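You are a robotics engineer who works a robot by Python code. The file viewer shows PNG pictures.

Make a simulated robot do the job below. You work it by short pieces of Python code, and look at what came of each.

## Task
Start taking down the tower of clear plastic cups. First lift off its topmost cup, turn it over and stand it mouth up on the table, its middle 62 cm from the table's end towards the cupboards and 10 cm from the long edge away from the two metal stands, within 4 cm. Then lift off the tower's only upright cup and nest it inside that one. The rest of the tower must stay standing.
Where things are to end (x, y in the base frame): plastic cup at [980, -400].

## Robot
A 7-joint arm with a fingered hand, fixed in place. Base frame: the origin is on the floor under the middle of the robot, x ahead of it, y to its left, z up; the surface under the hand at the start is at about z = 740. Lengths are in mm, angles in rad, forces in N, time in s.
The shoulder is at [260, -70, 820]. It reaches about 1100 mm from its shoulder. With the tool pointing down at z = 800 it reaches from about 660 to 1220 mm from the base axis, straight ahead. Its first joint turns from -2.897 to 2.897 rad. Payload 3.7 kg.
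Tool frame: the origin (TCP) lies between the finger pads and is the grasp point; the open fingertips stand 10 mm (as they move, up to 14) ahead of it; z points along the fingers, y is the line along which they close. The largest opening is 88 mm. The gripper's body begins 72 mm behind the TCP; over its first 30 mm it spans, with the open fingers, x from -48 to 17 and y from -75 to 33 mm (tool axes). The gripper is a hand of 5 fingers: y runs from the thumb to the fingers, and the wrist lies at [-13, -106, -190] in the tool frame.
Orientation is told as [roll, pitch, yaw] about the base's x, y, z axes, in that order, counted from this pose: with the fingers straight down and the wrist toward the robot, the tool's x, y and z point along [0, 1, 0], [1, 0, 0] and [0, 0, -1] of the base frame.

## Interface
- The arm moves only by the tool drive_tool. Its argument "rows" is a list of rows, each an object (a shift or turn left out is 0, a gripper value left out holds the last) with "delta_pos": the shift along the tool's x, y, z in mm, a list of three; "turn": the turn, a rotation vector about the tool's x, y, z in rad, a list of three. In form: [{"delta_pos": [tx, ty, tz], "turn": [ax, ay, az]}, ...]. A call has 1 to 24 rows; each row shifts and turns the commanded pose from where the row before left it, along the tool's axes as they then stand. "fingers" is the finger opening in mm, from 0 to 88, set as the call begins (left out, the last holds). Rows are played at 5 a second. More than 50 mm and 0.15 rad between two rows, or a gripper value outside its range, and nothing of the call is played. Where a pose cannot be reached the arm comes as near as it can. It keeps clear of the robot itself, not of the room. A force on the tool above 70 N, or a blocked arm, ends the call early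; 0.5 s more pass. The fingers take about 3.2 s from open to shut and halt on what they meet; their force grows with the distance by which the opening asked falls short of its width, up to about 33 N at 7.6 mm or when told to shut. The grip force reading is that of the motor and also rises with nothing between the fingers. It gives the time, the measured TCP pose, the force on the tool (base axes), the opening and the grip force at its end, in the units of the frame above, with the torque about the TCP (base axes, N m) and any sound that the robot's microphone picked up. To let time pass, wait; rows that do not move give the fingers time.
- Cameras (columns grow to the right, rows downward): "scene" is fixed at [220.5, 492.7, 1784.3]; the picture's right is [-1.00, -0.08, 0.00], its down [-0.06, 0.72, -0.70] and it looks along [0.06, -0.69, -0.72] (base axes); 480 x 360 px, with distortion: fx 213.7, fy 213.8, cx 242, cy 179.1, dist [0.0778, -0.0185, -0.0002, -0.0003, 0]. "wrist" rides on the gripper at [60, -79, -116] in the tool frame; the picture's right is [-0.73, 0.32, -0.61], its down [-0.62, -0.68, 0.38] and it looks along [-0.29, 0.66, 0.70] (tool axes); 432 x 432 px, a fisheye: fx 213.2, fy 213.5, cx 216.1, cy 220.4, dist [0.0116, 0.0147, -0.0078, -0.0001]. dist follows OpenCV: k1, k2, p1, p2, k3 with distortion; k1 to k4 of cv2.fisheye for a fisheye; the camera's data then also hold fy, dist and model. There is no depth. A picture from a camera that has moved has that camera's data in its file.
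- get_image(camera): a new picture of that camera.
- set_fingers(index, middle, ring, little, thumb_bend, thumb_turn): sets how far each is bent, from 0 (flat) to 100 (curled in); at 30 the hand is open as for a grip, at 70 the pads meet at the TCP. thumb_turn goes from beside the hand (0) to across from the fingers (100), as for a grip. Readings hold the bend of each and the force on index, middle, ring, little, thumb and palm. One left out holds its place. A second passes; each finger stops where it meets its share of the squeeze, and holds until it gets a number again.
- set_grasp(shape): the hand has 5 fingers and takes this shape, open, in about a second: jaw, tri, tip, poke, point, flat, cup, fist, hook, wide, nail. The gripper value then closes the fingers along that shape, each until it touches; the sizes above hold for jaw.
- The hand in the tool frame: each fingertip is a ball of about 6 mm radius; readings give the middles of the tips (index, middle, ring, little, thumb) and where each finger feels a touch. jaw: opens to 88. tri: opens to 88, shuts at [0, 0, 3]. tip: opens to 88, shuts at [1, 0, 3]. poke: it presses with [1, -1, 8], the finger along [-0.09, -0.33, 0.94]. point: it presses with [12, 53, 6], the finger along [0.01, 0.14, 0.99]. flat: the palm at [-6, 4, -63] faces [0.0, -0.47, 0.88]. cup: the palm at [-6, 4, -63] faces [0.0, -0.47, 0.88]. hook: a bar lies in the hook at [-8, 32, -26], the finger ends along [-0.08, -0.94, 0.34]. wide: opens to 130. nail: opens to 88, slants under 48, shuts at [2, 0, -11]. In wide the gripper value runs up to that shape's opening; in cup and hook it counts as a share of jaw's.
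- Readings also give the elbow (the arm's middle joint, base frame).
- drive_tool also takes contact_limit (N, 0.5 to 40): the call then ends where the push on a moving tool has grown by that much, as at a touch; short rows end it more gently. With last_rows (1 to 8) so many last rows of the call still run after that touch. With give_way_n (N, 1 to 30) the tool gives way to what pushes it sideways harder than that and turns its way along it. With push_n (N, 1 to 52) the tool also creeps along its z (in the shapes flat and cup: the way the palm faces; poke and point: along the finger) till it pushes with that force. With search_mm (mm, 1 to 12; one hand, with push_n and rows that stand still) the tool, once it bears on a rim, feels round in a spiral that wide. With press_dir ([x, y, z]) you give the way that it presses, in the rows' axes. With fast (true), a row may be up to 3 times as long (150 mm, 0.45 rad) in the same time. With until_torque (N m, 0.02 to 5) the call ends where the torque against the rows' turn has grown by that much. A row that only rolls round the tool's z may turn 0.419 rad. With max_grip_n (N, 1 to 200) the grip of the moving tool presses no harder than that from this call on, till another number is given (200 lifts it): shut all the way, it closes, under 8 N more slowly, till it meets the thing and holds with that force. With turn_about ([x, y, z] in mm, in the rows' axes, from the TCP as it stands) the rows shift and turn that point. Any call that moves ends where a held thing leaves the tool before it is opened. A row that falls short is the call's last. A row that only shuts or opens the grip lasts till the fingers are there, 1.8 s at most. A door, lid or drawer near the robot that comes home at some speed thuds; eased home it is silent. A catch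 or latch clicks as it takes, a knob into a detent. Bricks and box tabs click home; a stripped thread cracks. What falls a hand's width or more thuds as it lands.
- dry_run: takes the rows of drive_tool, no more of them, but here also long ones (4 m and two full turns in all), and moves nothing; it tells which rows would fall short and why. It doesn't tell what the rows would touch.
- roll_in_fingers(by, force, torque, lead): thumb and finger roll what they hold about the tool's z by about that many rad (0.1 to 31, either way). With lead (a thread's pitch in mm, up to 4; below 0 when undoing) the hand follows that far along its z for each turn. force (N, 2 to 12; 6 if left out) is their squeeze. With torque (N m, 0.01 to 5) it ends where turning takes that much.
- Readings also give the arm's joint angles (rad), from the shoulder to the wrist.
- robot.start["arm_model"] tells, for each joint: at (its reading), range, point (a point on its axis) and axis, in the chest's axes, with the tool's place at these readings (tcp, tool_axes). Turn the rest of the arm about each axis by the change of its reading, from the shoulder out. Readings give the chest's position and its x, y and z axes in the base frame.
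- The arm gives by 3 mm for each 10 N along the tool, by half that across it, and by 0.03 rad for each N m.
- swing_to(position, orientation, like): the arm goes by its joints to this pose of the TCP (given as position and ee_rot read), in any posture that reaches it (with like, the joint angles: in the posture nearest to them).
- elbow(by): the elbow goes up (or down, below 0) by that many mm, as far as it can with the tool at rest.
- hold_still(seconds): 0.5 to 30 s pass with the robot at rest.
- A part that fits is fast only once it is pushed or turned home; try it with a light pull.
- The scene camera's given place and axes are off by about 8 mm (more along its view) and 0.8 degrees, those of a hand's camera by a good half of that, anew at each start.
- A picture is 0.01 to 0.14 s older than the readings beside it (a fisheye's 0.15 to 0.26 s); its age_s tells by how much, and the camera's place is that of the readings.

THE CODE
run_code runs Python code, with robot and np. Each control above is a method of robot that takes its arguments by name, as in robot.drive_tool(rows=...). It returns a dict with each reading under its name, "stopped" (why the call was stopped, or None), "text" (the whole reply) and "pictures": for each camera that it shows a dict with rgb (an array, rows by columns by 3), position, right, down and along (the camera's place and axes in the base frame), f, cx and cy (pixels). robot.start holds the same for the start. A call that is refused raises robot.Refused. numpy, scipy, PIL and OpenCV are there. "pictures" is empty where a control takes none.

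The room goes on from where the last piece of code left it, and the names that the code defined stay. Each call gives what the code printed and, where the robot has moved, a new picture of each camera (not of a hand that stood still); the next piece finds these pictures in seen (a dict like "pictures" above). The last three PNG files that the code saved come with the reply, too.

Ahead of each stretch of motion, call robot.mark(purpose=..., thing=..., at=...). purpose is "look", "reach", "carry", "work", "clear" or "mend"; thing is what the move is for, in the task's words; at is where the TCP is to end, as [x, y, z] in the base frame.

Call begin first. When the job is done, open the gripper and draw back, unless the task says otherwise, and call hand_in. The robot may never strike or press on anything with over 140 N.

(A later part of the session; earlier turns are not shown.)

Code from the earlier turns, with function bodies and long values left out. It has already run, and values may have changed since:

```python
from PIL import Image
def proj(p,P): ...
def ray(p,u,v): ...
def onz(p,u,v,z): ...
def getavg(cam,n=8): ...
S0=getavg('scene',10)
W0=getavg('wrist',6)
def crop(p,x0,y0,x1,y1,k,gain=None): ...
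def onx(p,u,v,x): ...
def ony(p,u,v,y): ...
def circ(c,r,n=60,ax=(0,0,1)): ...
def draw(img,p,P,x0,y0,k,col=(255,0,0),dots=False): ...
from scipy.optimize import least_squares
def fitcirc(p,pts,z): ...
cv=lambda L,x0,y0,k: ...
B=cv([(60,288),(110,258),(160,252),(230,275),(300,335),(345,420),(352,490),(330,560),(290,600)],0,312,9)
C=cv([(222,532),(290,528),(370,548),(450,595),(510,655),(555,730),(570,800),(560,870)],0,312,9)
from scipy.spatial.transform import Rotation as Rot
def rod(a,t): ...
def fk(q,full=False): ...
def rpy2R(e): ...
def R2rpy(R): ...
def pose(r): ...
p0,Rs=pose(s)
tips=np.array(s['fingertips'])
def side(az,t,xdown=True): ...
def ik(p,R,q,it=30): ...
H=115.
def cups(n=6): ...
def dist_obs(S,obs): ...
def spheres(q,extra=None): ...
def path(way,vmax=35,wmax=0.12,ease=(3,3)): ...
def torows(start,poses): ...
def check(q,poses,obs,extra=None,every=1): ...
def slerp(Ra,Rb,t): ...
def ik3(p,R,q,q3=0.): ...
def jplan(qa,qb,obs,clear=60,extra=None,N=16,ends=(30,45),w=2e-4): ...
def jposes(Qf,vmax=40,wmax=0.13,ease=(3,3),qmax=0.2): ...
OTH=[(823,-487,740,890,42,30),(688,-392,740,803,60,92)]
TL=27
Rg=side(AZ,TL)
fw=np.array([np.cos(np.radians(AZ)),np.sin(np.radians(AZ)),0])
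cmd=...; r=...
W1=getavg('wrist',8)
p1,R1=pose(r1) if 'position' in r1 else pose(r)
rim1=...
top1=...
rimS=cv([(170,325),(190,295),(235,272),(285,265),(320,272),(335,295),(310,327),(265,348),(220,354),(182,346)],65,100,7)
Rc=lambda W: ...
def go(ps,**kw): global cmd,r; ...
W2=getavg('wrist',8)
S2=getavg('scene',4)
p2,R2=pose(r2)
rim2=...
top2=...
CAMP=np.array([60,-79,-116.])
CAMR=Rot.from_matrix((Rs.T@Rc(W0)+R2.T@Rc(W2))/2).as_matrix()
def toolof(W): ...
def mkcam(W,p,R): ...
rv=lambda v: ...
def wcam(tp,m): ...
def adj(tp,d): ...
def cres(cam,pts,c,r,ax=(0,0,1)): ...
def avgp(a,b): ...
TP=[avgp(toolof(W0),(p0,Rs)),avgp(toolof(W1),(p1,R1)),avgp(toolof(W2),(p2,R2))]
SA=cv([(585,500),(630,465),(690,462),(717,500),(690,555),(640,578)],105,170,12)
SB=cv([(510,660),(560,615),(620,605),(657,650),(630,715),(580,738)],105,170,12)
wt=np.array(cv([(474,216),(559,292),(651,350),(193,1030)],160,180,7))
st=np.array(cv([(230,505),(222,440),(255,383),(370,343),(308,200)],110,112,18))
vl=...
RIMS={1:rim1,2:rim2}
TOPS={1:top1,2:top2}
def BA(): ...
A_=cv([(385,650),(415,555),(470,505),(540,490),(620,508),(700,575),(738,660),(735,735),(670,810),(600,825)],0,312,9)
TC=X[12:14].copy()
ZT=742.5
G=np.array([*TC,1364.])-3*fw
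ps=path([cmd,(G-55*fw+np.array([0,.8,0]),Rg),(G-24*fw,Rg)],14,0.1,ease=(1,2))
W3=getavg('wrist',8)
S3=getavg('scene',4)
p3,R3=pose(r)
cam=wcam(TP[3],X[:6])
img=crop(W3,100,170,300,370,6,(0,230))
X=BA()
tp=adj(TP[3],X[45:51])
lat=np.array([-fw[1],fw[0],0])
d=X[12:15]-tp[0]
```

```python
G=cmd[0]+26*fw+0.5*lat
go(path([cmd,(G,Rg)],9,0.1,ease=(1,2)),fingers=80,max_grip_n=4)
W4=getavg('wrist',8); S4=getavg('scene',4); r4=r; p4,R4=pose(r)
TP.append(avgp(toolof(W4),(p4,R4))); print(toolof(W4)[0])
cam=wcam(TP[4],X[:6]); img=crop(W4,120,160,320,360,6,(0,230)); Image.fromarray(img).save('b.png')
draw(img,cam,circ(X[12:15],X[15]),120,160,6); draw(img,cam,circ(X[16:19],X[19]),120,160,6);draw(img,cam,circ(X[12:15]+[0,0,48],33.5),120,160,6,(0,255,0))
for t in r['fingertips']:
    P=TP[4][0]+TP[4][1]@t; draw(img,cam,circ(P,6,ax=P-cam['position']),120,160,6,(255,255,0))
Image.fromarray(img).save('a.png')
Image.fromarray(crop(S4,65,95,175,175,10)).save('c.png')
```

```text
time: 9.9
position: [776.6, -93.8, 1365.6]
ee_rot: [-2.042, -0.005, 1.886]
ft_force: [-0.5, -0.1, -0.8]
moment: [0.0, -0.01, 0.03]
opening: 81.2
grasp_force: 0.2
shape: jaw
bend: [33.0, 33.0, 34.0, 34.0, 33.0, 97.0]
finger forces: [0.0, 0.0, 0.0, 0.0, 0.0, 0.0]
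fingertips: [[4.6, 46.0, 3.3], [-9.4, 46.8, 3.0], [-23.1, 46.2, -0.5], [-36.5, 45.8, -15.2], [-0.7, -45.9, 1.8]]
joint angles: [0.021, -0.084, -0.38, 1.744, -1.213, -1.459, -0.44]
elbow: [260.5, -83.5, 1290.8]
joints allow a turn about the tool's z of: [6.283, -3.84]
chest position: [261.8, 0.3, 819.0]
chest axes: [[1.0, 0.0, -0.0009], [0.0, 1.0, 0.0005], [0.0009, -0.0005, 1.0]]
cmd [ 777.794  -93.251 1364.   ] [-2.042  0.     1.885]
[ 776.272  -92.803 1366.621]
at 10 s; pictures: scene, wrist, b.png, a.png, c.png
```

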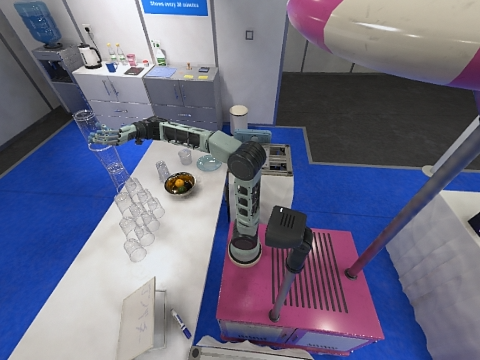

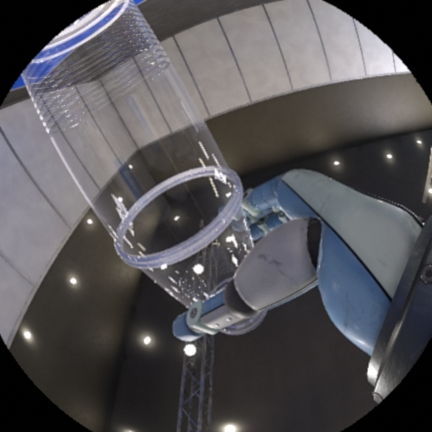

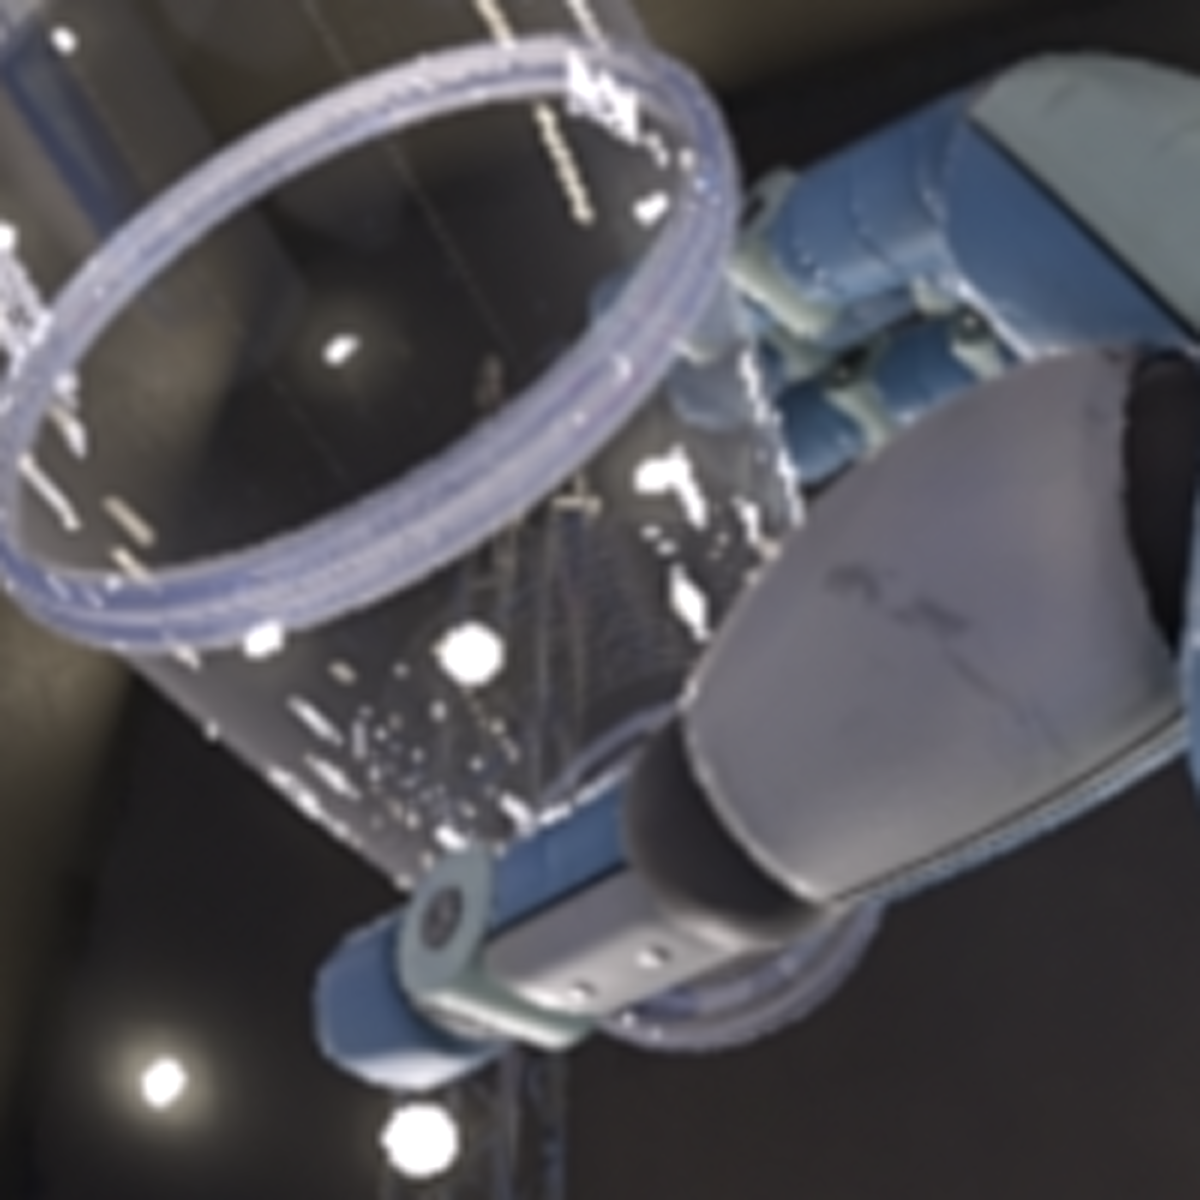

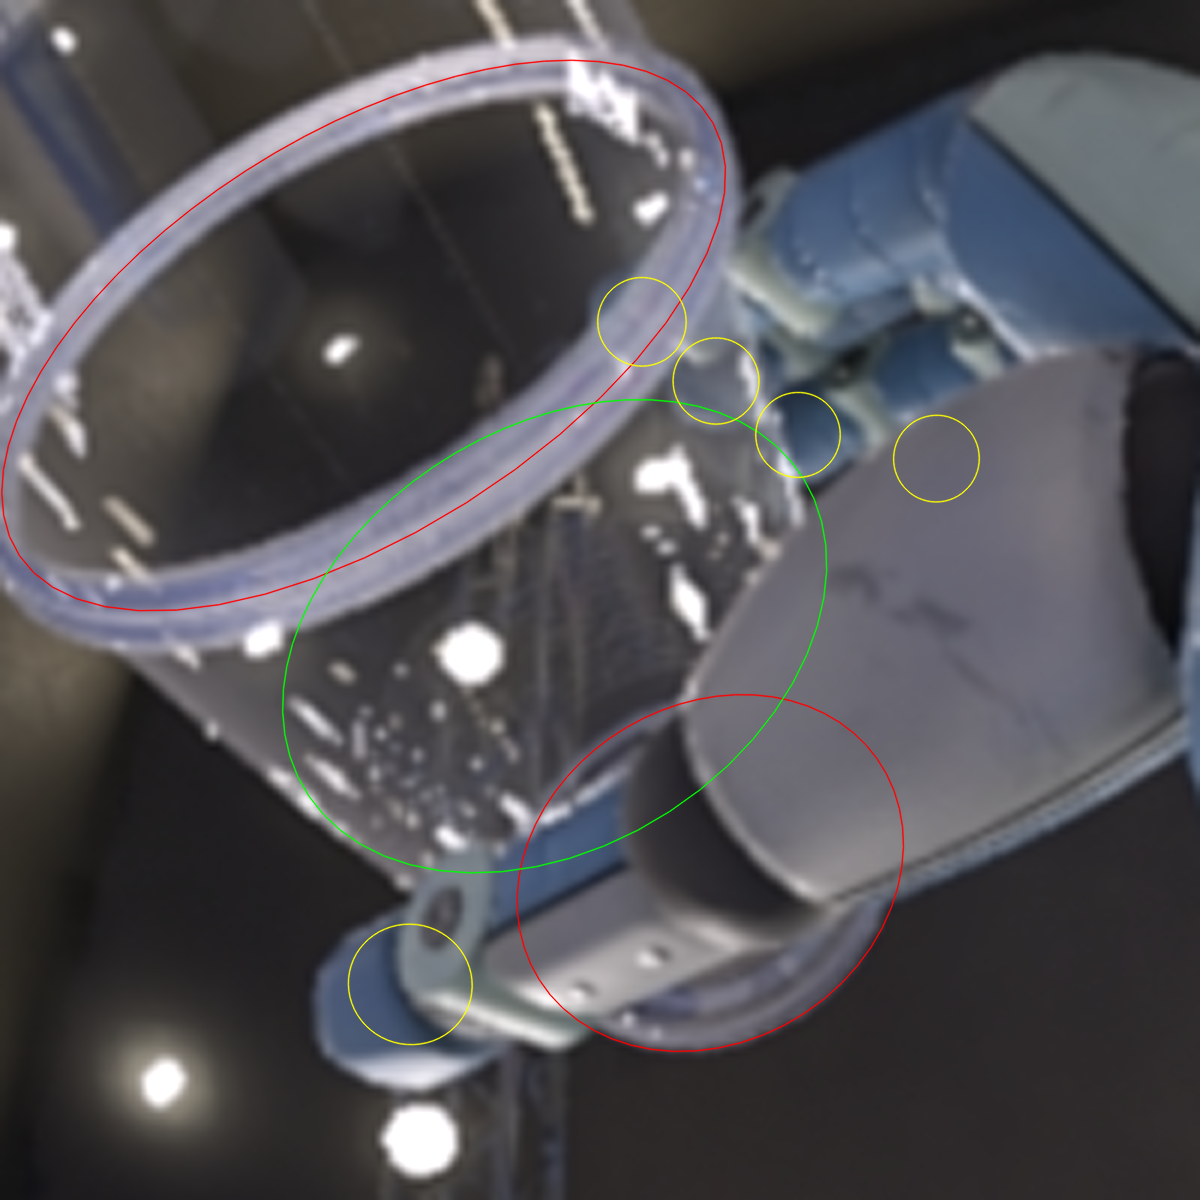

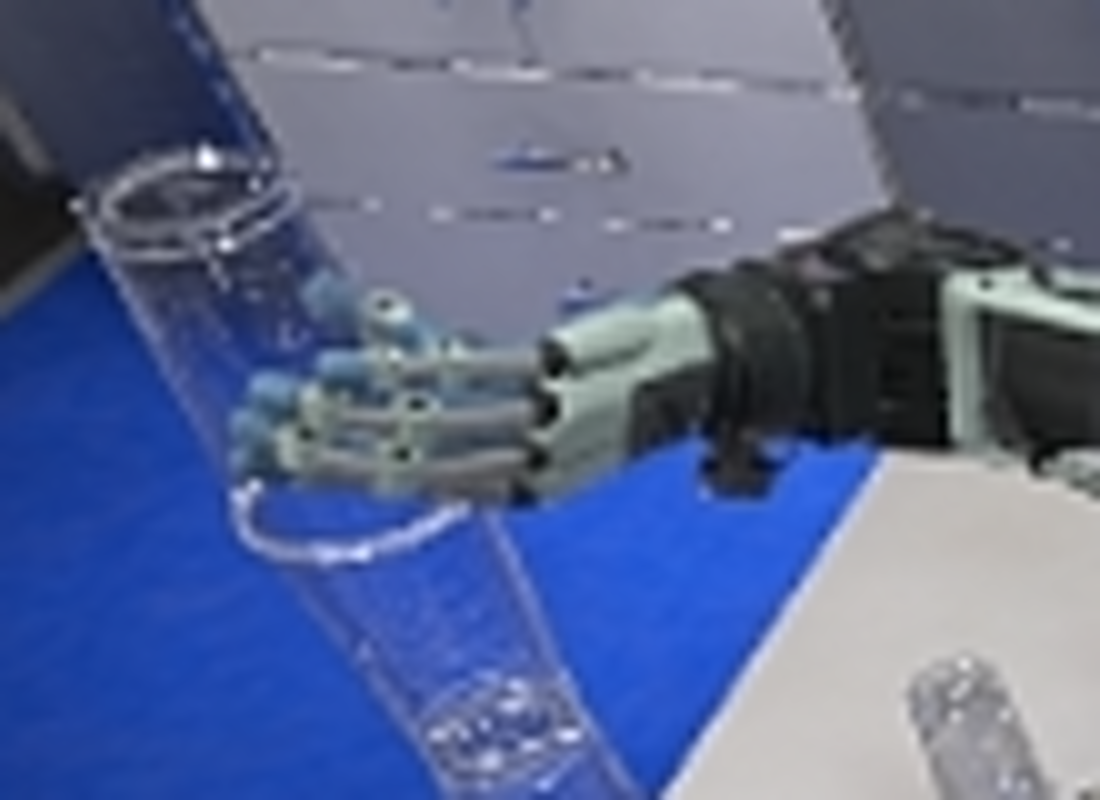

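```python
RIMS[4]=cv([(0,480),(30,385),(95,295),(180,215),(290,143),(400,95),(510,68),(620,70),(690,115),(713,185),(690,275),(620,370),(520,460),(410,532),(300,585),(190,613),(90,612),(25,580)],120,160,6)
X=BA()
tp4=adj(TP[4],X[51:57]); d=X[12:15]-tp4[0]; print(d@fw,d@lat,d[2])
TCAM=wcam((np.zeros(3),np.eye(3)),X[:6])
for (a,b) in [((345,935),(430,1088)),((440,865),(545,1048)),((560,820),(650,995)),((670,715),(790,940)),((800,520),(960,880)),((1000,375),(1120,780))]:
    (u1,v1),(u2,v2)=cv([a,b],120,160,6); d1=ray(TCAM,u1,v1); d2=ray(TCAM,u2,v2); dm=(d1+d2)/np.linalg.norm(d1+d2)
    for x in (-1,2):
        t=(x-TCAM['position'][0])/dm[0]; P=TCAM['position']+t*dm; rad=t*np.sin(np.arccos(d1@dm)); Pw=tp4[0]+tp4[1]@P
        e=Pw-X[12:15]; rc=36.5-e[2]*6.3/110
        print(P.round(1),round(rad,1),'fw',round(e@fw,1),'gap',round(np.hypot(e[0],e[1])-rad-rc,1))
for t in r['fingertips']:
    e=tp4[0]+tp4[1]@t-X[12:15]; print('tip fw',round(e@fw,1),'gap',round(np.hypot(e[0],e[1])-6-(36.5-e[2]*6.3/110),1))
```

```text
cost 81.59324995149848 222
mount [-1.535  5.004  6.113  0.003 -0.007  0.003] [0.795 0.702 0.846 0.004 0.002 0.003]
scene [ 4.466  5.996  4.523 -0.007  0.001  0.009]
rim [ 780.772  -92.467 1317.817   37.327] [0.805 0.858 0.848 0.236]
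top [ 781.239  -92.34  1430.089   30.309] zt 742.9237433918566 2.7639522822978617 [ 779.977 -203.189  775.702 -115.407  778.118 -164.377]
[[ 0.172  0.05  -0.099 -0.    -0.001 -0.   ]
 [ 1.12  -0.431 -1.147 -0.     0.    -0.002]
 [ 0.248  0.59   0.776  0.001 -0.     0.   ]
 [-1.005 -0.407  0.367 -0.001  0.    -0.   ]
 [-0.593  0.119 -0.074  0.     0.     0.   ]]
4.909016077957985 -0.8436196787405214 -48.21960079274368
[ -1.  -48.9   4.4] 8.7 fw -1.4 gap 5.8
[  2.  -50.2  -1.4] 8.2 fw -5.2 gap 7.5
[ -1.  -42.9 -10.2] 9.7 fw -14.4 gap 0.8
[  2.  -44.4 -15.2] 9.2 fw -17.5 gap 3.5
[ -1.  -38.6 -24.3] 8.3 fw -27.0 gap 3.7
[  2.  -40.4 -28.7] 7.9 fw -29.5 gap 6.8
[ -1.  -32.5 -36.9] 10.2 fw -38.3 gap 4.8
[  2.  -34.6 -40.6] 9.6 fw -40.2 gap 7.9
[ -1.  -23.5 -50. ] 15.0 fw -49.9 gap 4.9
[  2. -26. -53.] 14.2 fw -51.3 gap 7.7
[ -1.  -17.3 -65.7] 15.0 fw -63.9 gap 15.5
[  2.  -20.1 -67.9] 14.2 fw -64.5 gap 17.4
tip fw 0.1 gap 7.0
tip fw -6.6 gap 8.9
tip fw -15.9 gap 11.0
tip fw -35.1 gap 20.0
tip fw -3.6 gap 5.5
at 10 s; pictures: none, as the robot has not moved
```

```python
G=cmd[0]+1.5*fw-1.3*lat
go([(G,Rg)]*7,fingers=62,max_grip_n=4)
W5=getavg('wrist',8); S5=getavg('scene',4); r5=r; p5,R5=pose(r)
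tp5=avgp(toolof(W5),(p5,R5))
cam=wcam(tp5,X[:6]); img=crop(W5,105,160,320,360,6,(0,230)); Image.fromarray(img).save('b.png')
draw(img,cam,circ(X[12:15],X[15]),105,160,6); draw(img,cam,circ(X[16:19],X[19]),105,160,6)
Image.fromarray(img).save('a.png')
Image.fromarray(crop(S5,65,95,175,175,10)).save('c.png')
```

```text
time: 11.8
position: [777.6, -95.0, 1366.1]
ee_rot: [-2.042, -0.005, 1.886]
ft_force: [0.0, -0.7, 0.3]
mean force: [-0.01, 0.18, 0.1]
moment: [-0.04, 0.03, -0.01]
opening: 59.8
grasp_force: 1.4
shape: jaw
bend: [42.0, 43.0, 45.0, 48.0, 43.0, 99.0]
finger forces: [0.6, 0.6, 0.4, 0.1, 1.4, 0.0]
fingertips: [[5.0, 36.6, 2.9], [-8.9, 36.1, 2.6], [-22.8, 32.8, 0.4], [-36.0, 33.4, -10.2], [-0.7, -37.3, 1.8]]
touch: [[4.8, 30.8, 2.8], [-8.7, 31.0, 4.6], [-21.8, 27.7, 0.8], -, [0.4, -32.4, 2.1]]
joint angles: [0.021, -0.082, -0.38, 1.74, -1.213, -1.461, -0.44]
elbow: [260.5, -84.4, 1285.9]
joints allow a turn about the tool's z of: [3.84, -3.84]
chest position: [261.7, 0.3, 819.0]
chest axes: [[1.0, 0.0, -0.0009], [0.0, 1.0, 0.0005], [0.0009, -0.0005, 1.0]]
cmd [ 779.622  -94.024 1364.   ] [-2.042  0.     1.885]
at 12 s; pictures: scene, wrist, b.png, a.png, c.png
```

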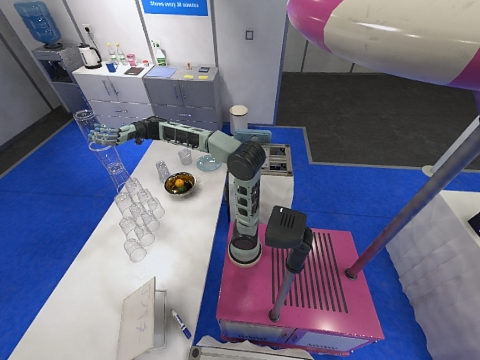

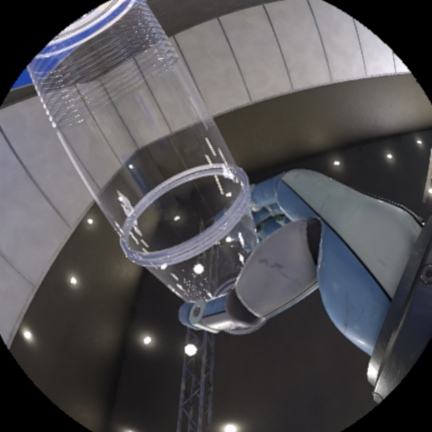

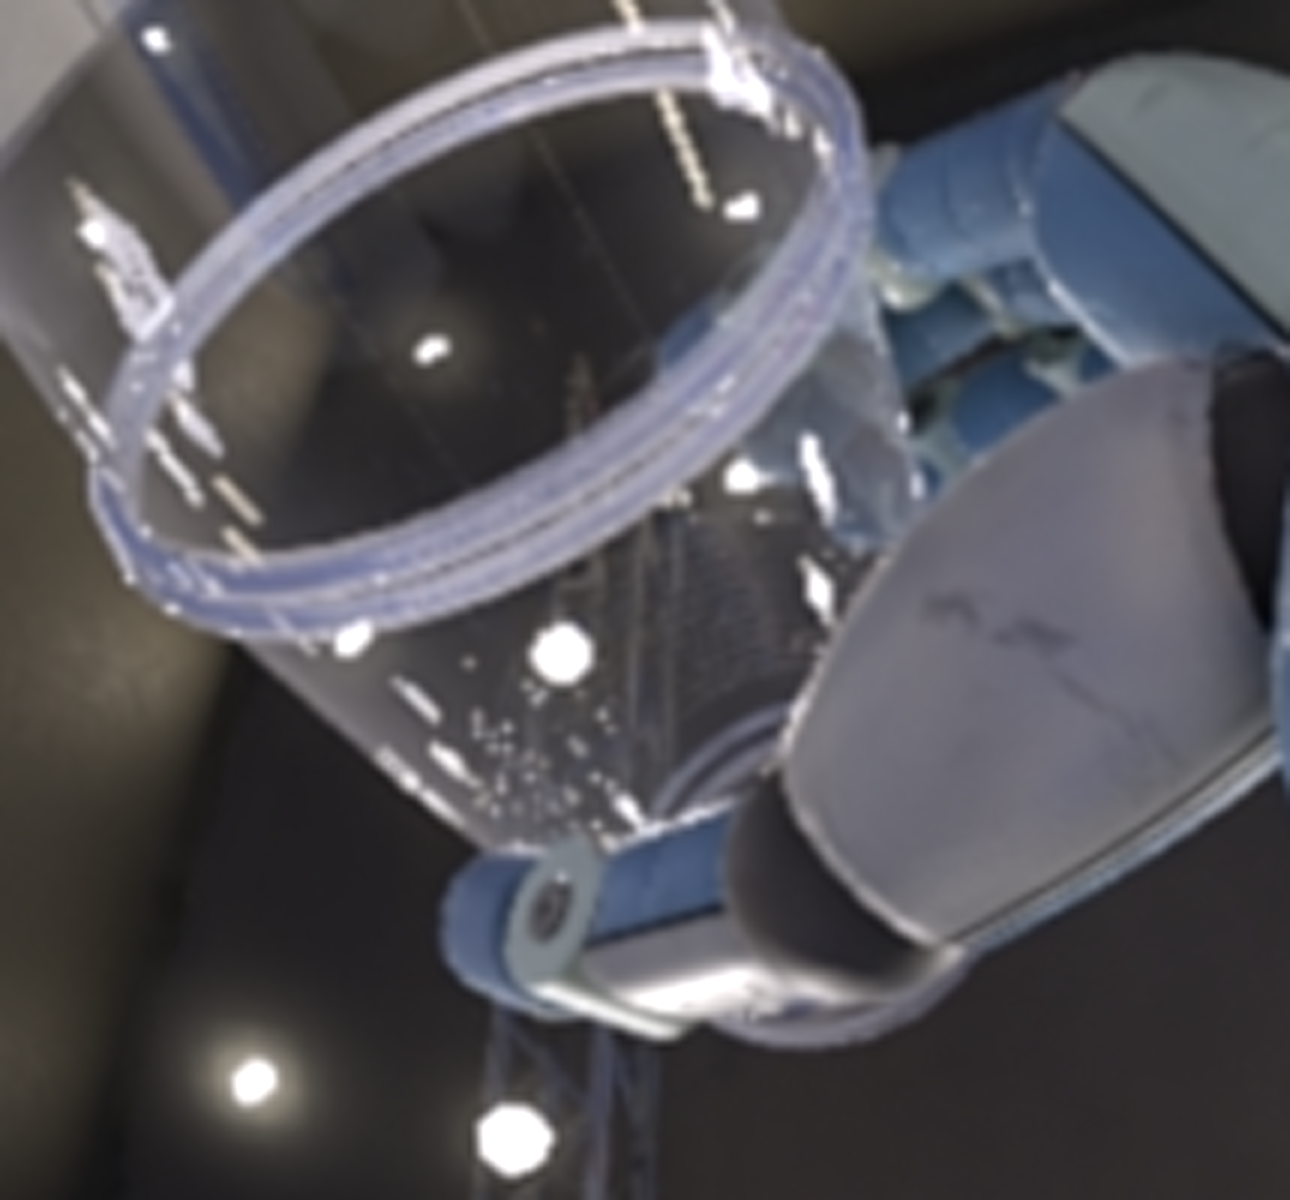

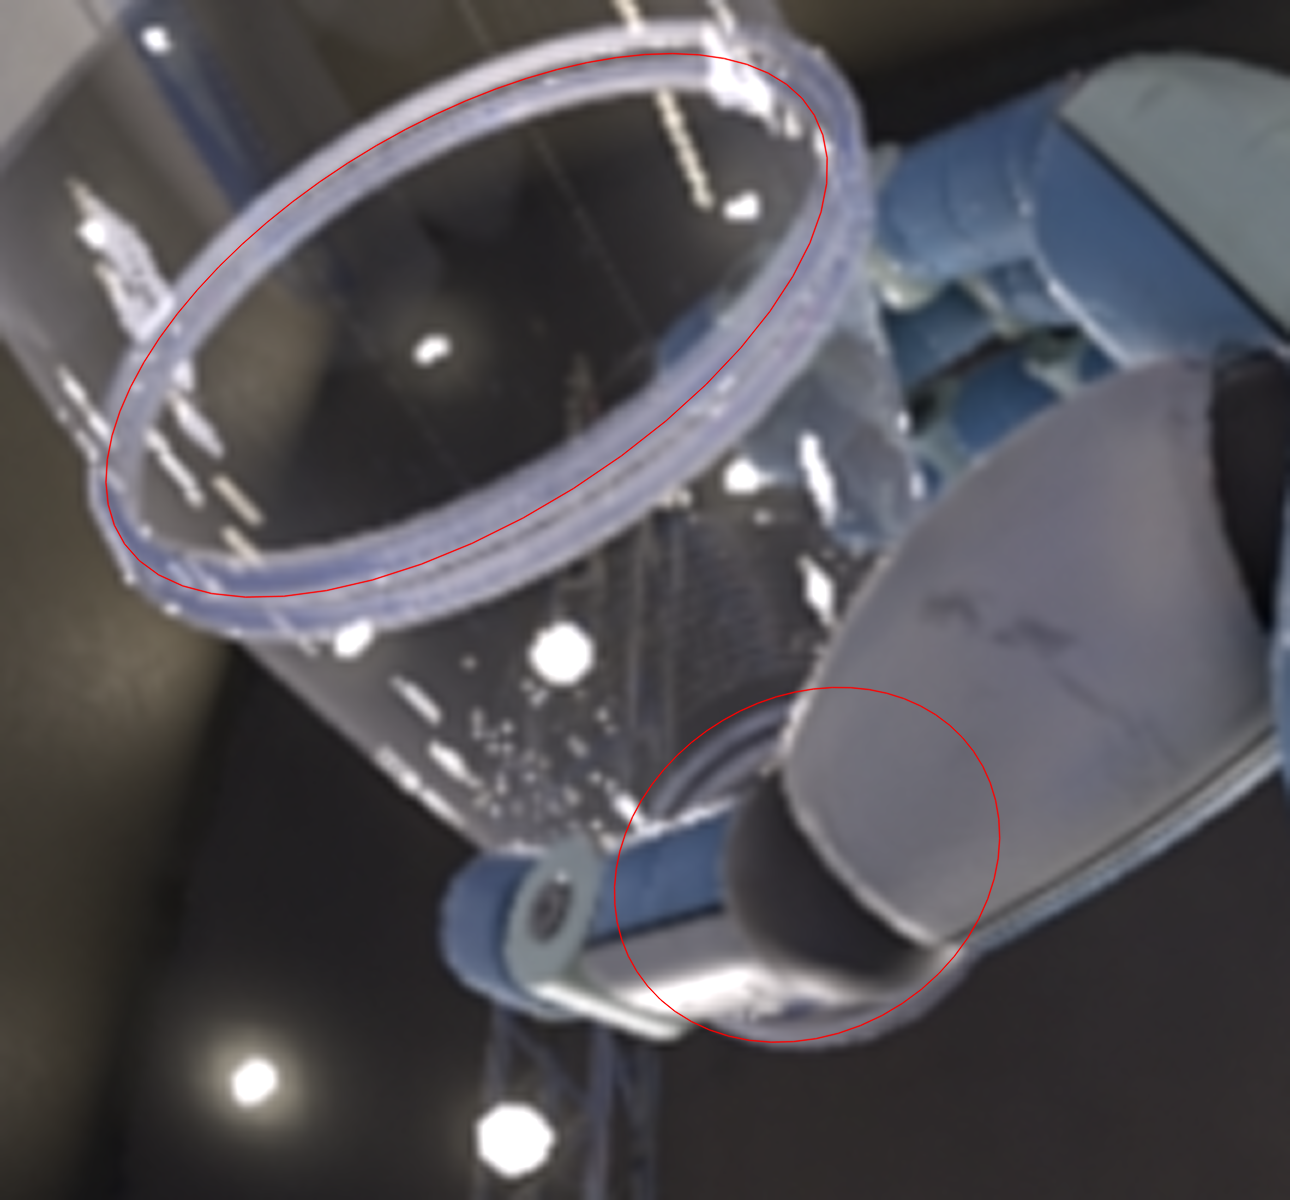

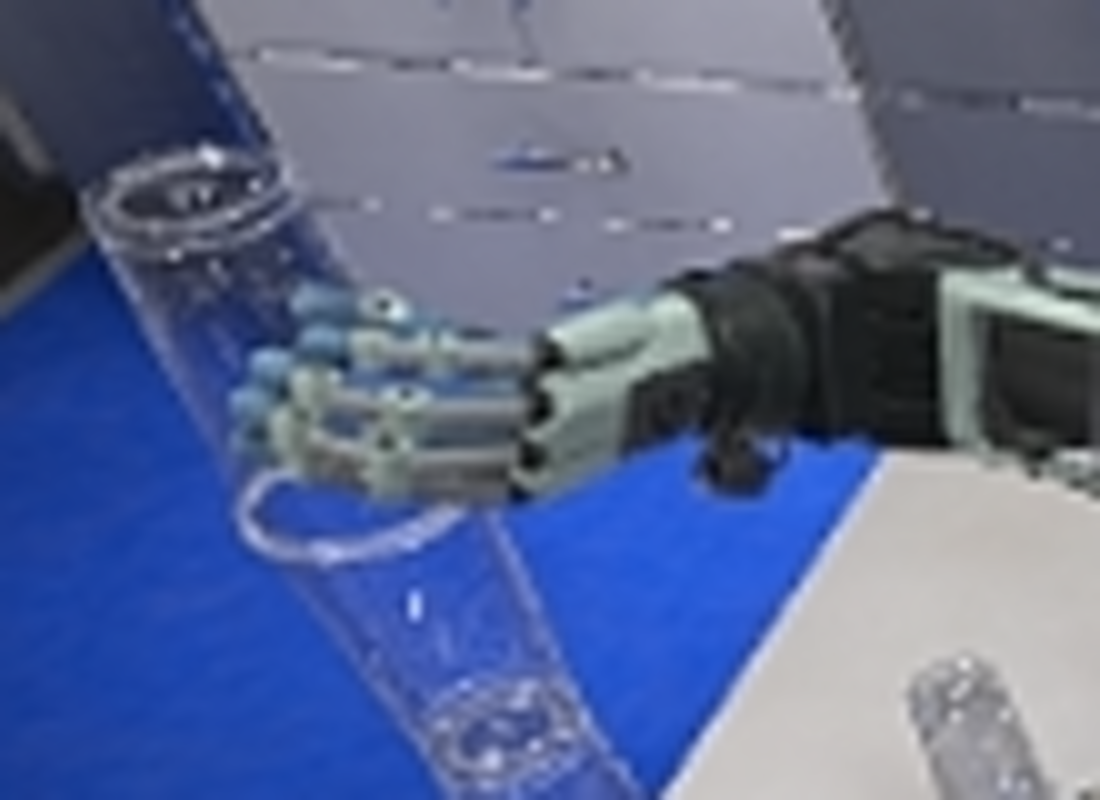

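```python
robot.mark(purpose='carry',thing='topmost cup',at=[980,-400,810])
go(path([cmd,(G+[0,0,32],Rg)],12,0.1,ease=(2,1)))
W6=getavg('wrist',8); S6=getavg('scene',4); r6=r; p6,R6=pose(r)
tp6=avgp(toolof(W6),(p6,R6))
cam=wcam(tp6,X[:6]); img=crop(W6,70,100,290,350,5,(0,230)); Image.fromarray(img).save('b.png')
draw(img,cam,circ(X[12:15]-[0,0,1.5],X[15]),70,100,5)
Image.fromarray(img).save('a.png')
Image.fromarray(np.hstack([crop(S2,65,90,175,270,6),crop(S6,65,90,175,270,6)])).save('c.png')
```

```text
time: 13.2
position: [779.6, -93.9, 1396.7]
ee_rot: [-2.04, -0.005, 1.886]
ft_force: [-0.2, 1.3, -0.3]
moment: [-0.01, 0.02, -0.01]
opening: 60.2
grasp_force: 0.4
shape: jaw
bend: [42.0, 42.0, 45.0, 48.0, 43.0, 99.0]
finger forces: [0.3, 0.3, 0.3, 0.1, 0.9, 0.0]
fingertips: [[4.9, 37.5, 3.0], [-8.9, 36.1, 2.6], [-22.8, 32.8, 0.4], [-36.0, 33.4, -10.2], [-0.5, -38.2, 1.7]]
touch: [[5.6, 31.0, 2.6], -, [-21.6, 27.6, 1.4], -, [-0.6, -31.3, 2.2]]
joint angles: [0.023, -0.077, -0.379, 1.66, -1.22, -1.433, -0.368]
elbow: [262.3, -85.5, 1290.2]
joints allow a turn about the tool's z of: [6.283, -3.84]
chest position: [261.7, 0.3, 819.0]
chest axes: [[1.0, 0.0, -0.0009], [0.0, 1.0, 0.0005], [0.0009, -0.0005, 1.0]]
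cmd [ 779.622  -94.024 1396.   ] [-2.042  0.     1.885]
at 13 s; pictures: scene, wrist, b.png, a.png, c.png
```

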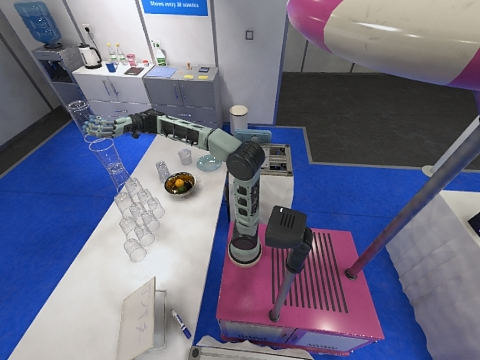

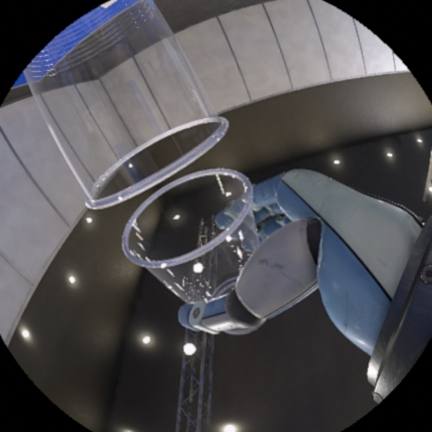

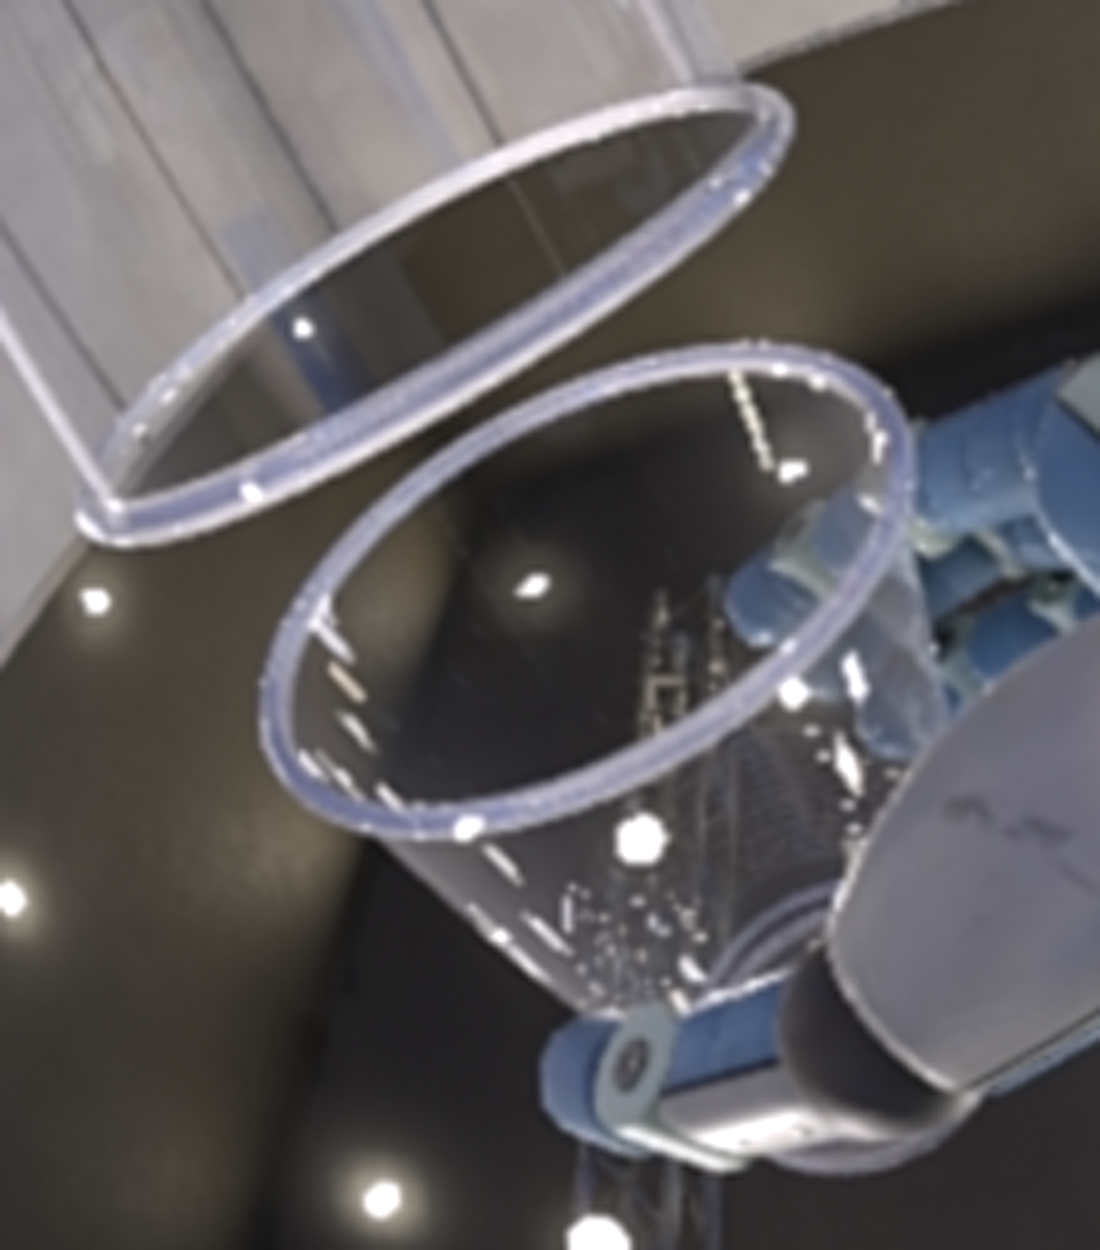

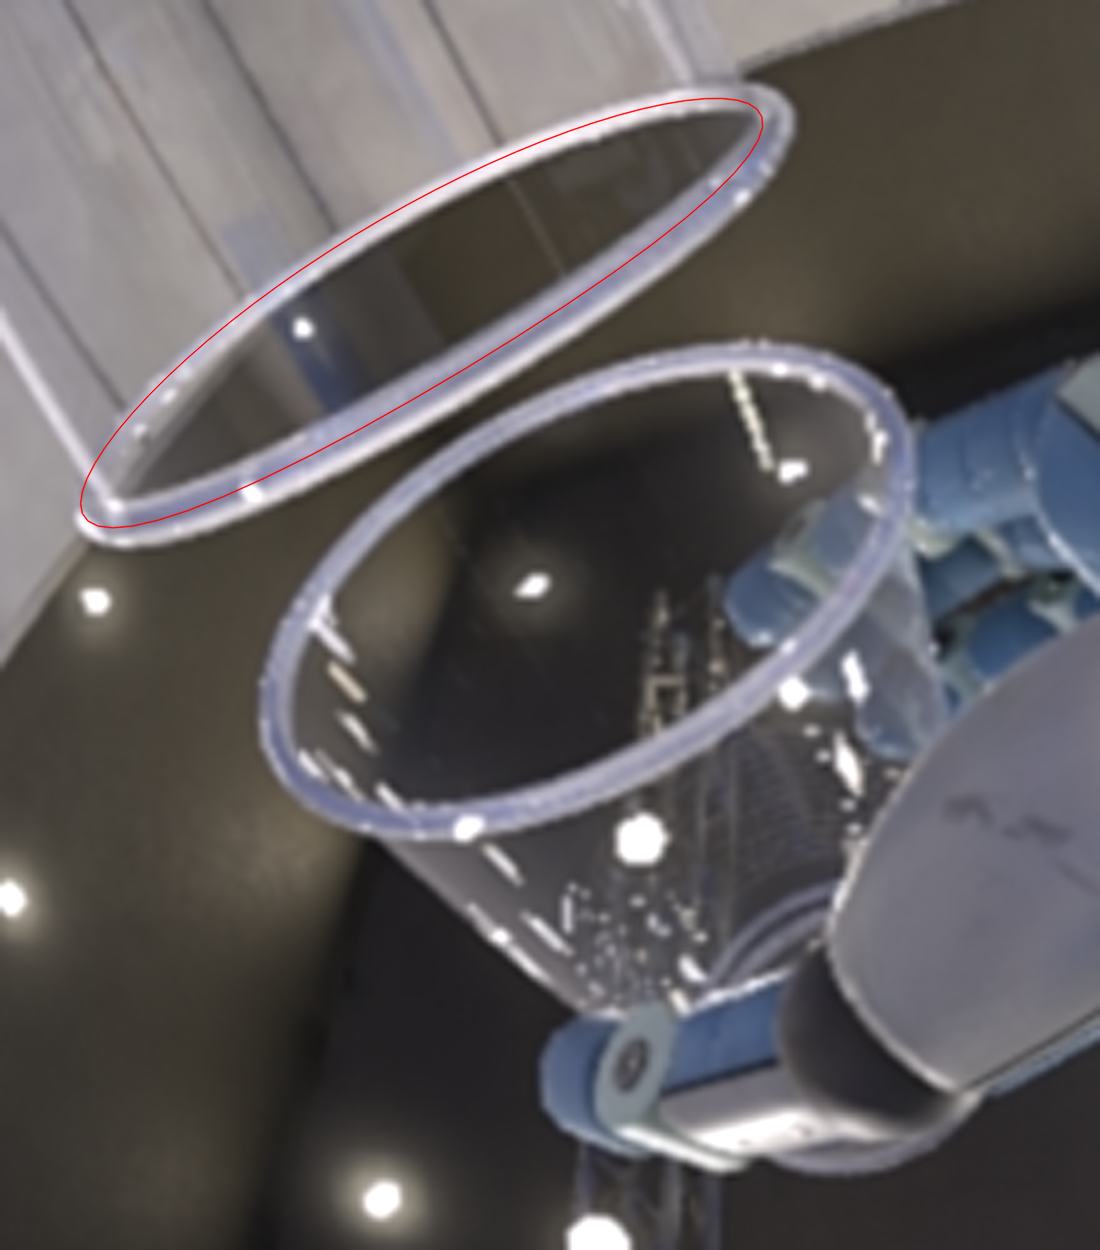

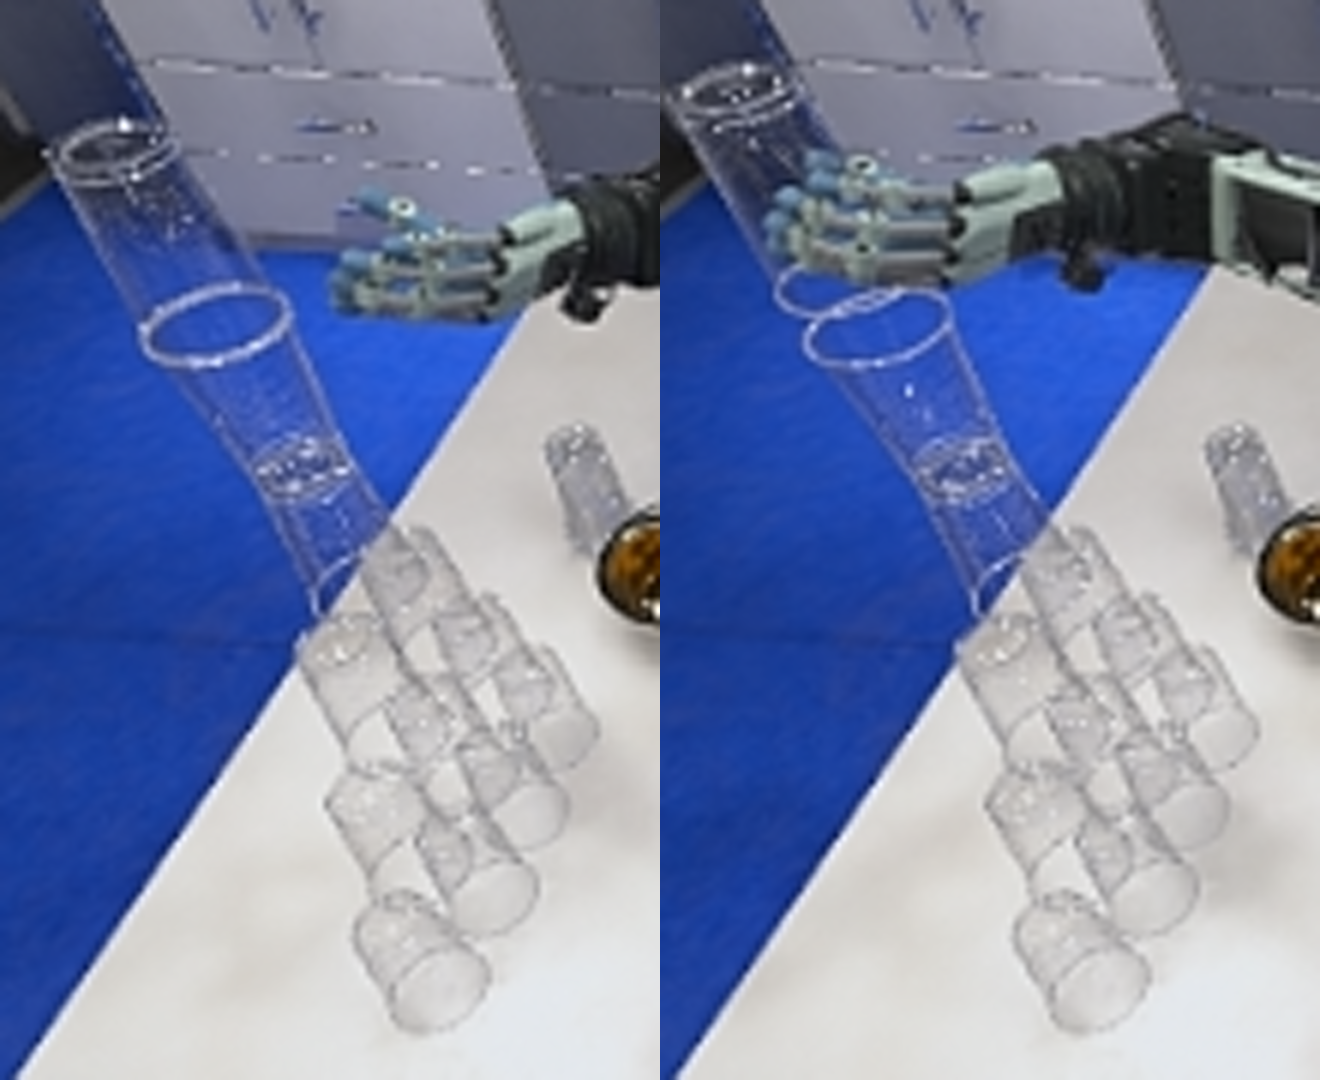

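```python
RR=X[15]; MOUNT=X[:6].copy()
def fit3(cam,pts,c0,ax0,r=None,free_ax=True,extra=None):
    r=r or RR; ax0=np.array(ax0,float); a=np.cross(ax0,[.3,.9,.1]); a/=np.linalg.norm(a); b=np.cross(ax0,a)
    AXf=lambda x:(lambda v:v/np.linalg.norm(v))(ax0+(x[3]*a+x[4]*b if free_ax else 0))
    def f(x):
        o=[cres(cam,pts,x[:3],r,AXf(x)),x[3:]*1.]
        if extra is not None: o.append(cres(cam,extra[0],x[:3]+AXf(x)*extra[1],extra[2],AXf(x)))
        return np.concatenate(o)
    sol=least_squares(f,np.r_[c0,0,0],x_scale='jac'); return sol.x[:3],AXf(sol.x),np.sqrt(np.mean(sol.fun**2))
rimB=cv([(92,515),(115,460),(170,392),(250,315),(350,240),(450,182),(560,132),(660,103),(740,95),(778,115),(760,170),(690,230),(590,298),(480,365),(370,430),(260,485),(170,520),(120,530)],70,100,5)
rimA=cv([(275,720),(295,630),(350,550),(430,475),(520,418),(620,377),(720,357),(810,365),(875,405),(898,470),(875,550),(810,640),(720,715),(620,770),(520,812),(420,826),(340,808),(295,770)],70,100,5)
baseA=cv([(700,965),(740,905),(800,865),(780,1158),(850,1172),(920,1152),(970,1110)],70,100,5)
cam=wcam(tp6,MOUNT)
print(fit3(cam,rimB,X[12:15],[0,0,1],free_ax=False),fit3(cam,rimB,X[12:15],[0,0,1]))
C2=fit3(cam,rimB,X[12:15],[0,0,1],free_ax=False)[0]
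print(fit3(cam,rimA,X[12:15]+[0,0,33],[0,0,1]))
ca,aa,e=fit3(cam,rimA,X[12:15]+[0,0,33],[0,0,1],extra=(baseA,110.8,30.3)); print(ca,aa,e,tp6[0])
cT=(ca-tp6[0])@tp6[1]; aT=aa@tp6[1]; print(cT,aT)
CUPS=np.array([np.r_[cT+aT*h,rr] for h,rr in ((20,42),(55,36),(95,35))])
Rp=side(8,TL,False); Hov=np.array([977,-400,865.])
qc=np.array(r['joint angles'])
qh=ik3(Hov,Rp,[.45,.6,0,1.8,0,-.5,1.3]); print(qh)
def cups(n=6):
    L=[]
    for lv,m in enumerate((4,3,2,1)):
        for i in range(m): L.append((779,[-74,-79,-86,-91][lv]+(i-(m-1)/2)*86,ZT+lv*H,ZT+(lv+1)*H,40,30))
    if n>4: L.append((780,-92,ZT+4*H,ZT+5*H,30,40))
    return L
Rrel=Rot.from_matrix(Rp@Rg.T).as_rotvec(); print(Rrel,np.linalg.norm(Rrel))
Rm=fk((qc+qh)/2)[1]; print(Rm)
way=[cmd,(np.array([790,-190,1400.]),slerp(Rg,Rm,.2)),(np.array([920,-430,1215.]),Rot.from_matrix(Rm).as_matrix()),(np.array([972,-420,970.]),slerp(Rm,Rp,.85)),(Hov,Rp)]
ps=path(way,40,0.135,ease=(2,3)); print(len(ps)); check(qc,ps,cups(5)+OTH,CUPS)
```

```text
(array([ 779.16 ,  -92.752, 1316.648]), array([0., 0., 1.]), np.float64(0.686466902106017)) (array([ 779.023,  -92.926, 1316.635]), array([-0.009,  0.   ,  1.   ]), np.float64(0.5781551812506399))
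(array([ 779.818,  -93.892, 1350.474]), array([0.022, 0.007, 1.   ]), np.float64(0.24047909124740463))
[ 780.077  -93.375 1350.655] [0.027 0.022 0.999] 1.1122396106526484 [ 779.542  -93.557 1397.332]
[ 41.871  -0.218 -20.638] [-0.876  0.017  0.482]
[ 0.442  0.512  0.     1.854  0.268 -0.435  1.073]
[-3.061 -0.707 -0.   ] 3.141592653589793
[[ 0.053  0.222  0.974]
 [ 0.986  0.142 -0.086]
 [-0.158  0.965 -0.211]]
28
0 [ 781. -107. 1397.] [ 0.03 -0.07 -0.4   1.66 -1.2  -1.45 -0.34] wr [ 645. -259. 1319.] el [ 268.  -86. 1288.] (11.2, 26, 10) (128.4, 8, 10) zmin 1260
1 [ 783. -133. 1400.] [ 0.05 -0.05 -0.42  1.65 -1.16 -1.46 -0.27] wr [ 643. -278. 1316.] el [ 275.  -87. 1287.] (13.7, 26, 10) (144.7, 8, 10) zmin 1258
2 [ 787. -172. 1401.] [ 0.08 -0.02 -0.46  1.63 -1.09 -1.47 -0.16] wr [ 641. -305. 1311.] el [ 286.  -90. 1287.] (24.7, 26, 10) (168.9, 8, 10) zmin 1253
3 [ 794. -210. 1397.] [ 0.11  0.01 -0.5   1.62 -1.03 -1.48 -0.05] wr [ 641. -331. 1302.] el [ 300.  -94. 1286.] (46.2, 26, 10) (190.7, 7, 10) zmin 1245
4 [ 805. -246. 1387.] [ 0.14  0.05 -0.52  1.61 -0.98 -1.47  0.06] wr [ 643. -355. 1290.] el [ 316.  -98. 1284.] (71.2, 26, 10) (206.5, 6, 10) zmin 1232
5 [ 818. -279. 1372.] [ 0.17  0.09 -0.54  1.61 -0.93 -1.45  0.17] wr [ 648. -375. 1275.] el [ 333. -104. 1281.] (97.7, 26, 10) (216.7, 5, 10) zmin 1217
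6 [ 832. -310. 1353.] [ 0.19  0.13 -0.56  1.61 -0.89 -1.42  0.26] wr [ 655. -393. 1258.] el [ 351. -110. 1277.] (125.0, 26, 10) (222.0, 5, 10) zmin 1201
7 [ 848. -338. 1331.] [ 0.22  0.17 -0.57  1.6  -0.85 -1.39  0.36] wr [ 663. -408. 1240.] el [ 369. -116. 1273.] (152.7, 26, 10) (223.1, 4, 10) zmin 1183
8 [ 864. -363. 1307.] [ 0.24  0.22 -0.57  1.6  -0.82 -1.35  0.45] wr [ 672. -421. 1222.] el [ 386. -123. 1268.] (180.3, 26, 10) (221.6, 3, 10) zmin 1164
9 [ 880. -385. 1283.] [ 0.25  0.26 -0.57  1.6  -0.79 -1.3   0.53] wr [ 682. -430. 1203.] el [ 402. -129. 1262.] (200.1, 24, 7) (218.4, 2, 10) zmin 1145
10 [ 895. -404. 1258.] [ 0.26  0.29 -0.56  1.6  -0.76 -1.24  0.61] wr [ 693. -437. 1185.] el [ 417. -135. 1256.] (199.2, 24, 7) (213.4, 2, 10) zmin 1127
11 [ 910. -419. 1234.] [ 0.27  0.32 -0.55  1.6  -0.72 -1.18  0.69] wr [ 703. -441. 1168.] el [ 429. -139. 1251.] (197.9, 24, 7) (208.3, 1, 10) zmin 1110
12 [ 922. -432. 1211.] [ 0.28  0.34 -0.54  1.6  -0.69 -1.12  0.77] wr [ 712. -441. 1153.] el [ 439. -142. 1246.] (196.1, 24, 7) (202.3, 1, 10) zmin 1095
13 [ 932. -441. 1191.] [ 0.28  0.36 -0.53  1.61 -0.65 -1.05  0.84] wr [ 721. -438. 1139.] el [ 446. -144. 1243.] (193.6, 24, 7) (196.7, 1, 10) zmin 1081
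14 [ 941. -447. 1173.] [ 0.27  0.37 -0.51  1.62 -0.61 -0.97  0.9 ] wr [ 728. -432. 1128.] el [ 451. -144. 1241.] (190.5, 24, 7) (191.1, 1, 10) zmin 1070
15 [ 948. -451. 1155.] [ 0.27  0.38 -0.5   1.64 -0.57 -0.9   0.96] wr [ 735. -424. 1118.] el [ 454. -143. 1240.] (183.3, 23, 11) (182.6, 4, 7) zmin 1060
16 [ 953. -453. 1138.] [ 0.26  0.38 -0.48  1.65 -0.51 -0.82  1.01] wr [ 741. -415. 1110.] el [ 456. -141. 1239.] (175.3, 23, 11) (172.4, 4, 7) zmin 1051
17 [ 958. -452. 1120.] [ 0.25  0.38 -0.47  1.67 -0.46 -0.74  1.06] wr [ 747. -404. 1101.] el [ 458. -138. 1239.] (168.7, 23, 11) (161.9, 4, 7) zmin 1043
18 [ 962. -450. 1102.] [ 0.23  0.38 -0.45  1.69 -0.39 -0.67  1.1 ] wr [ 752. -392. 1093.] el [ 459. -136. 1239.] (163.0, 23, 11) (150.9, 4, 7) zmin 1035
19 [ 965. -446. 1081.] [ 0.22  0.38 -0.44  1.71 -0.32 -0.6   1.14] wr [ 757. -380. 1083.] el [ 461. -132. 1238.] (157.5, 23, 11) (139.3, 4, 7) zmin 1010
20 [ 967. -441. 1059.] [ 0.2   0.39 -0.43  1.73 -0.24 -0.54  1.17] wr [ 762. -368. 1072.] el [ 464. -129. 1237.] (142.0, 23, 4) (127.0, 4, 7) zmin 984
21 [ 969. -434. 1032.] [ 0.19  0.4  -0.42  1.75 -0.16 -0.48  1.2 ] wr [ 768. -355. 1058.] el [ 470. -126. 1235.] (124.0, 23, 4) (113.8, 4, 7) zmin 954
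22 [ 971. -426.  999.] [ 0.17  0.42 -0.42  1.78 -0.08 -0.44  1.24] wr [ 773. -344. 1038.] el [ 478. -124. 1231.] (104.5, 23, 4) (100.0, 4, 7) zmin 919
23 [ 972. -418.  961.] [ 0.16  0.44 -0.4   1.81 -0.02 -0.42  1.29] wr [ 778. -334. 1012.] el [ 489. -124. 1225.] (79.7, 14, 11) (88.0, 4, 7) zmin 879
24 [ 974. -411.  923.] [ 0.17  0.48 -0.38  1.83  0.02 -0.41  1.34] wr [ 783. -327.  984.] el [ 503. -127. 1217.] (56.6, 14, 11) (73.6, 6, 4) zmin 840
25 [ 976. -405.  894.] [ 0.18  0.5  -0.35  1.84  0.03 -0.41  1.37] wr [ 786. -323.  962.] el [ 513. -130. 1209.] (50.6, 14, 11) (61.9, 6, 4) zmin 811
26 [ 977. -402.  875.] [ 0.19  0.52 -0.34  1.85  0.04 -0.41  1.4 ] wr [ 788. -321.  947.] el [ 521. -133. 1204.] (52.3, 14, 11) (55.9, 6, 4) zmin 791
27 [ 977. -400.  865.] [ 0.19  0.53 -0.33  1.85  0.05 -0.41  1.41] wr [ 789. -319.  940.] el [ 524. -134. 1201.] (53.2, 14, 11) (53.6, 6, 4) zmin 782
at 13 s; pictures: none, as the robot has not moved
```

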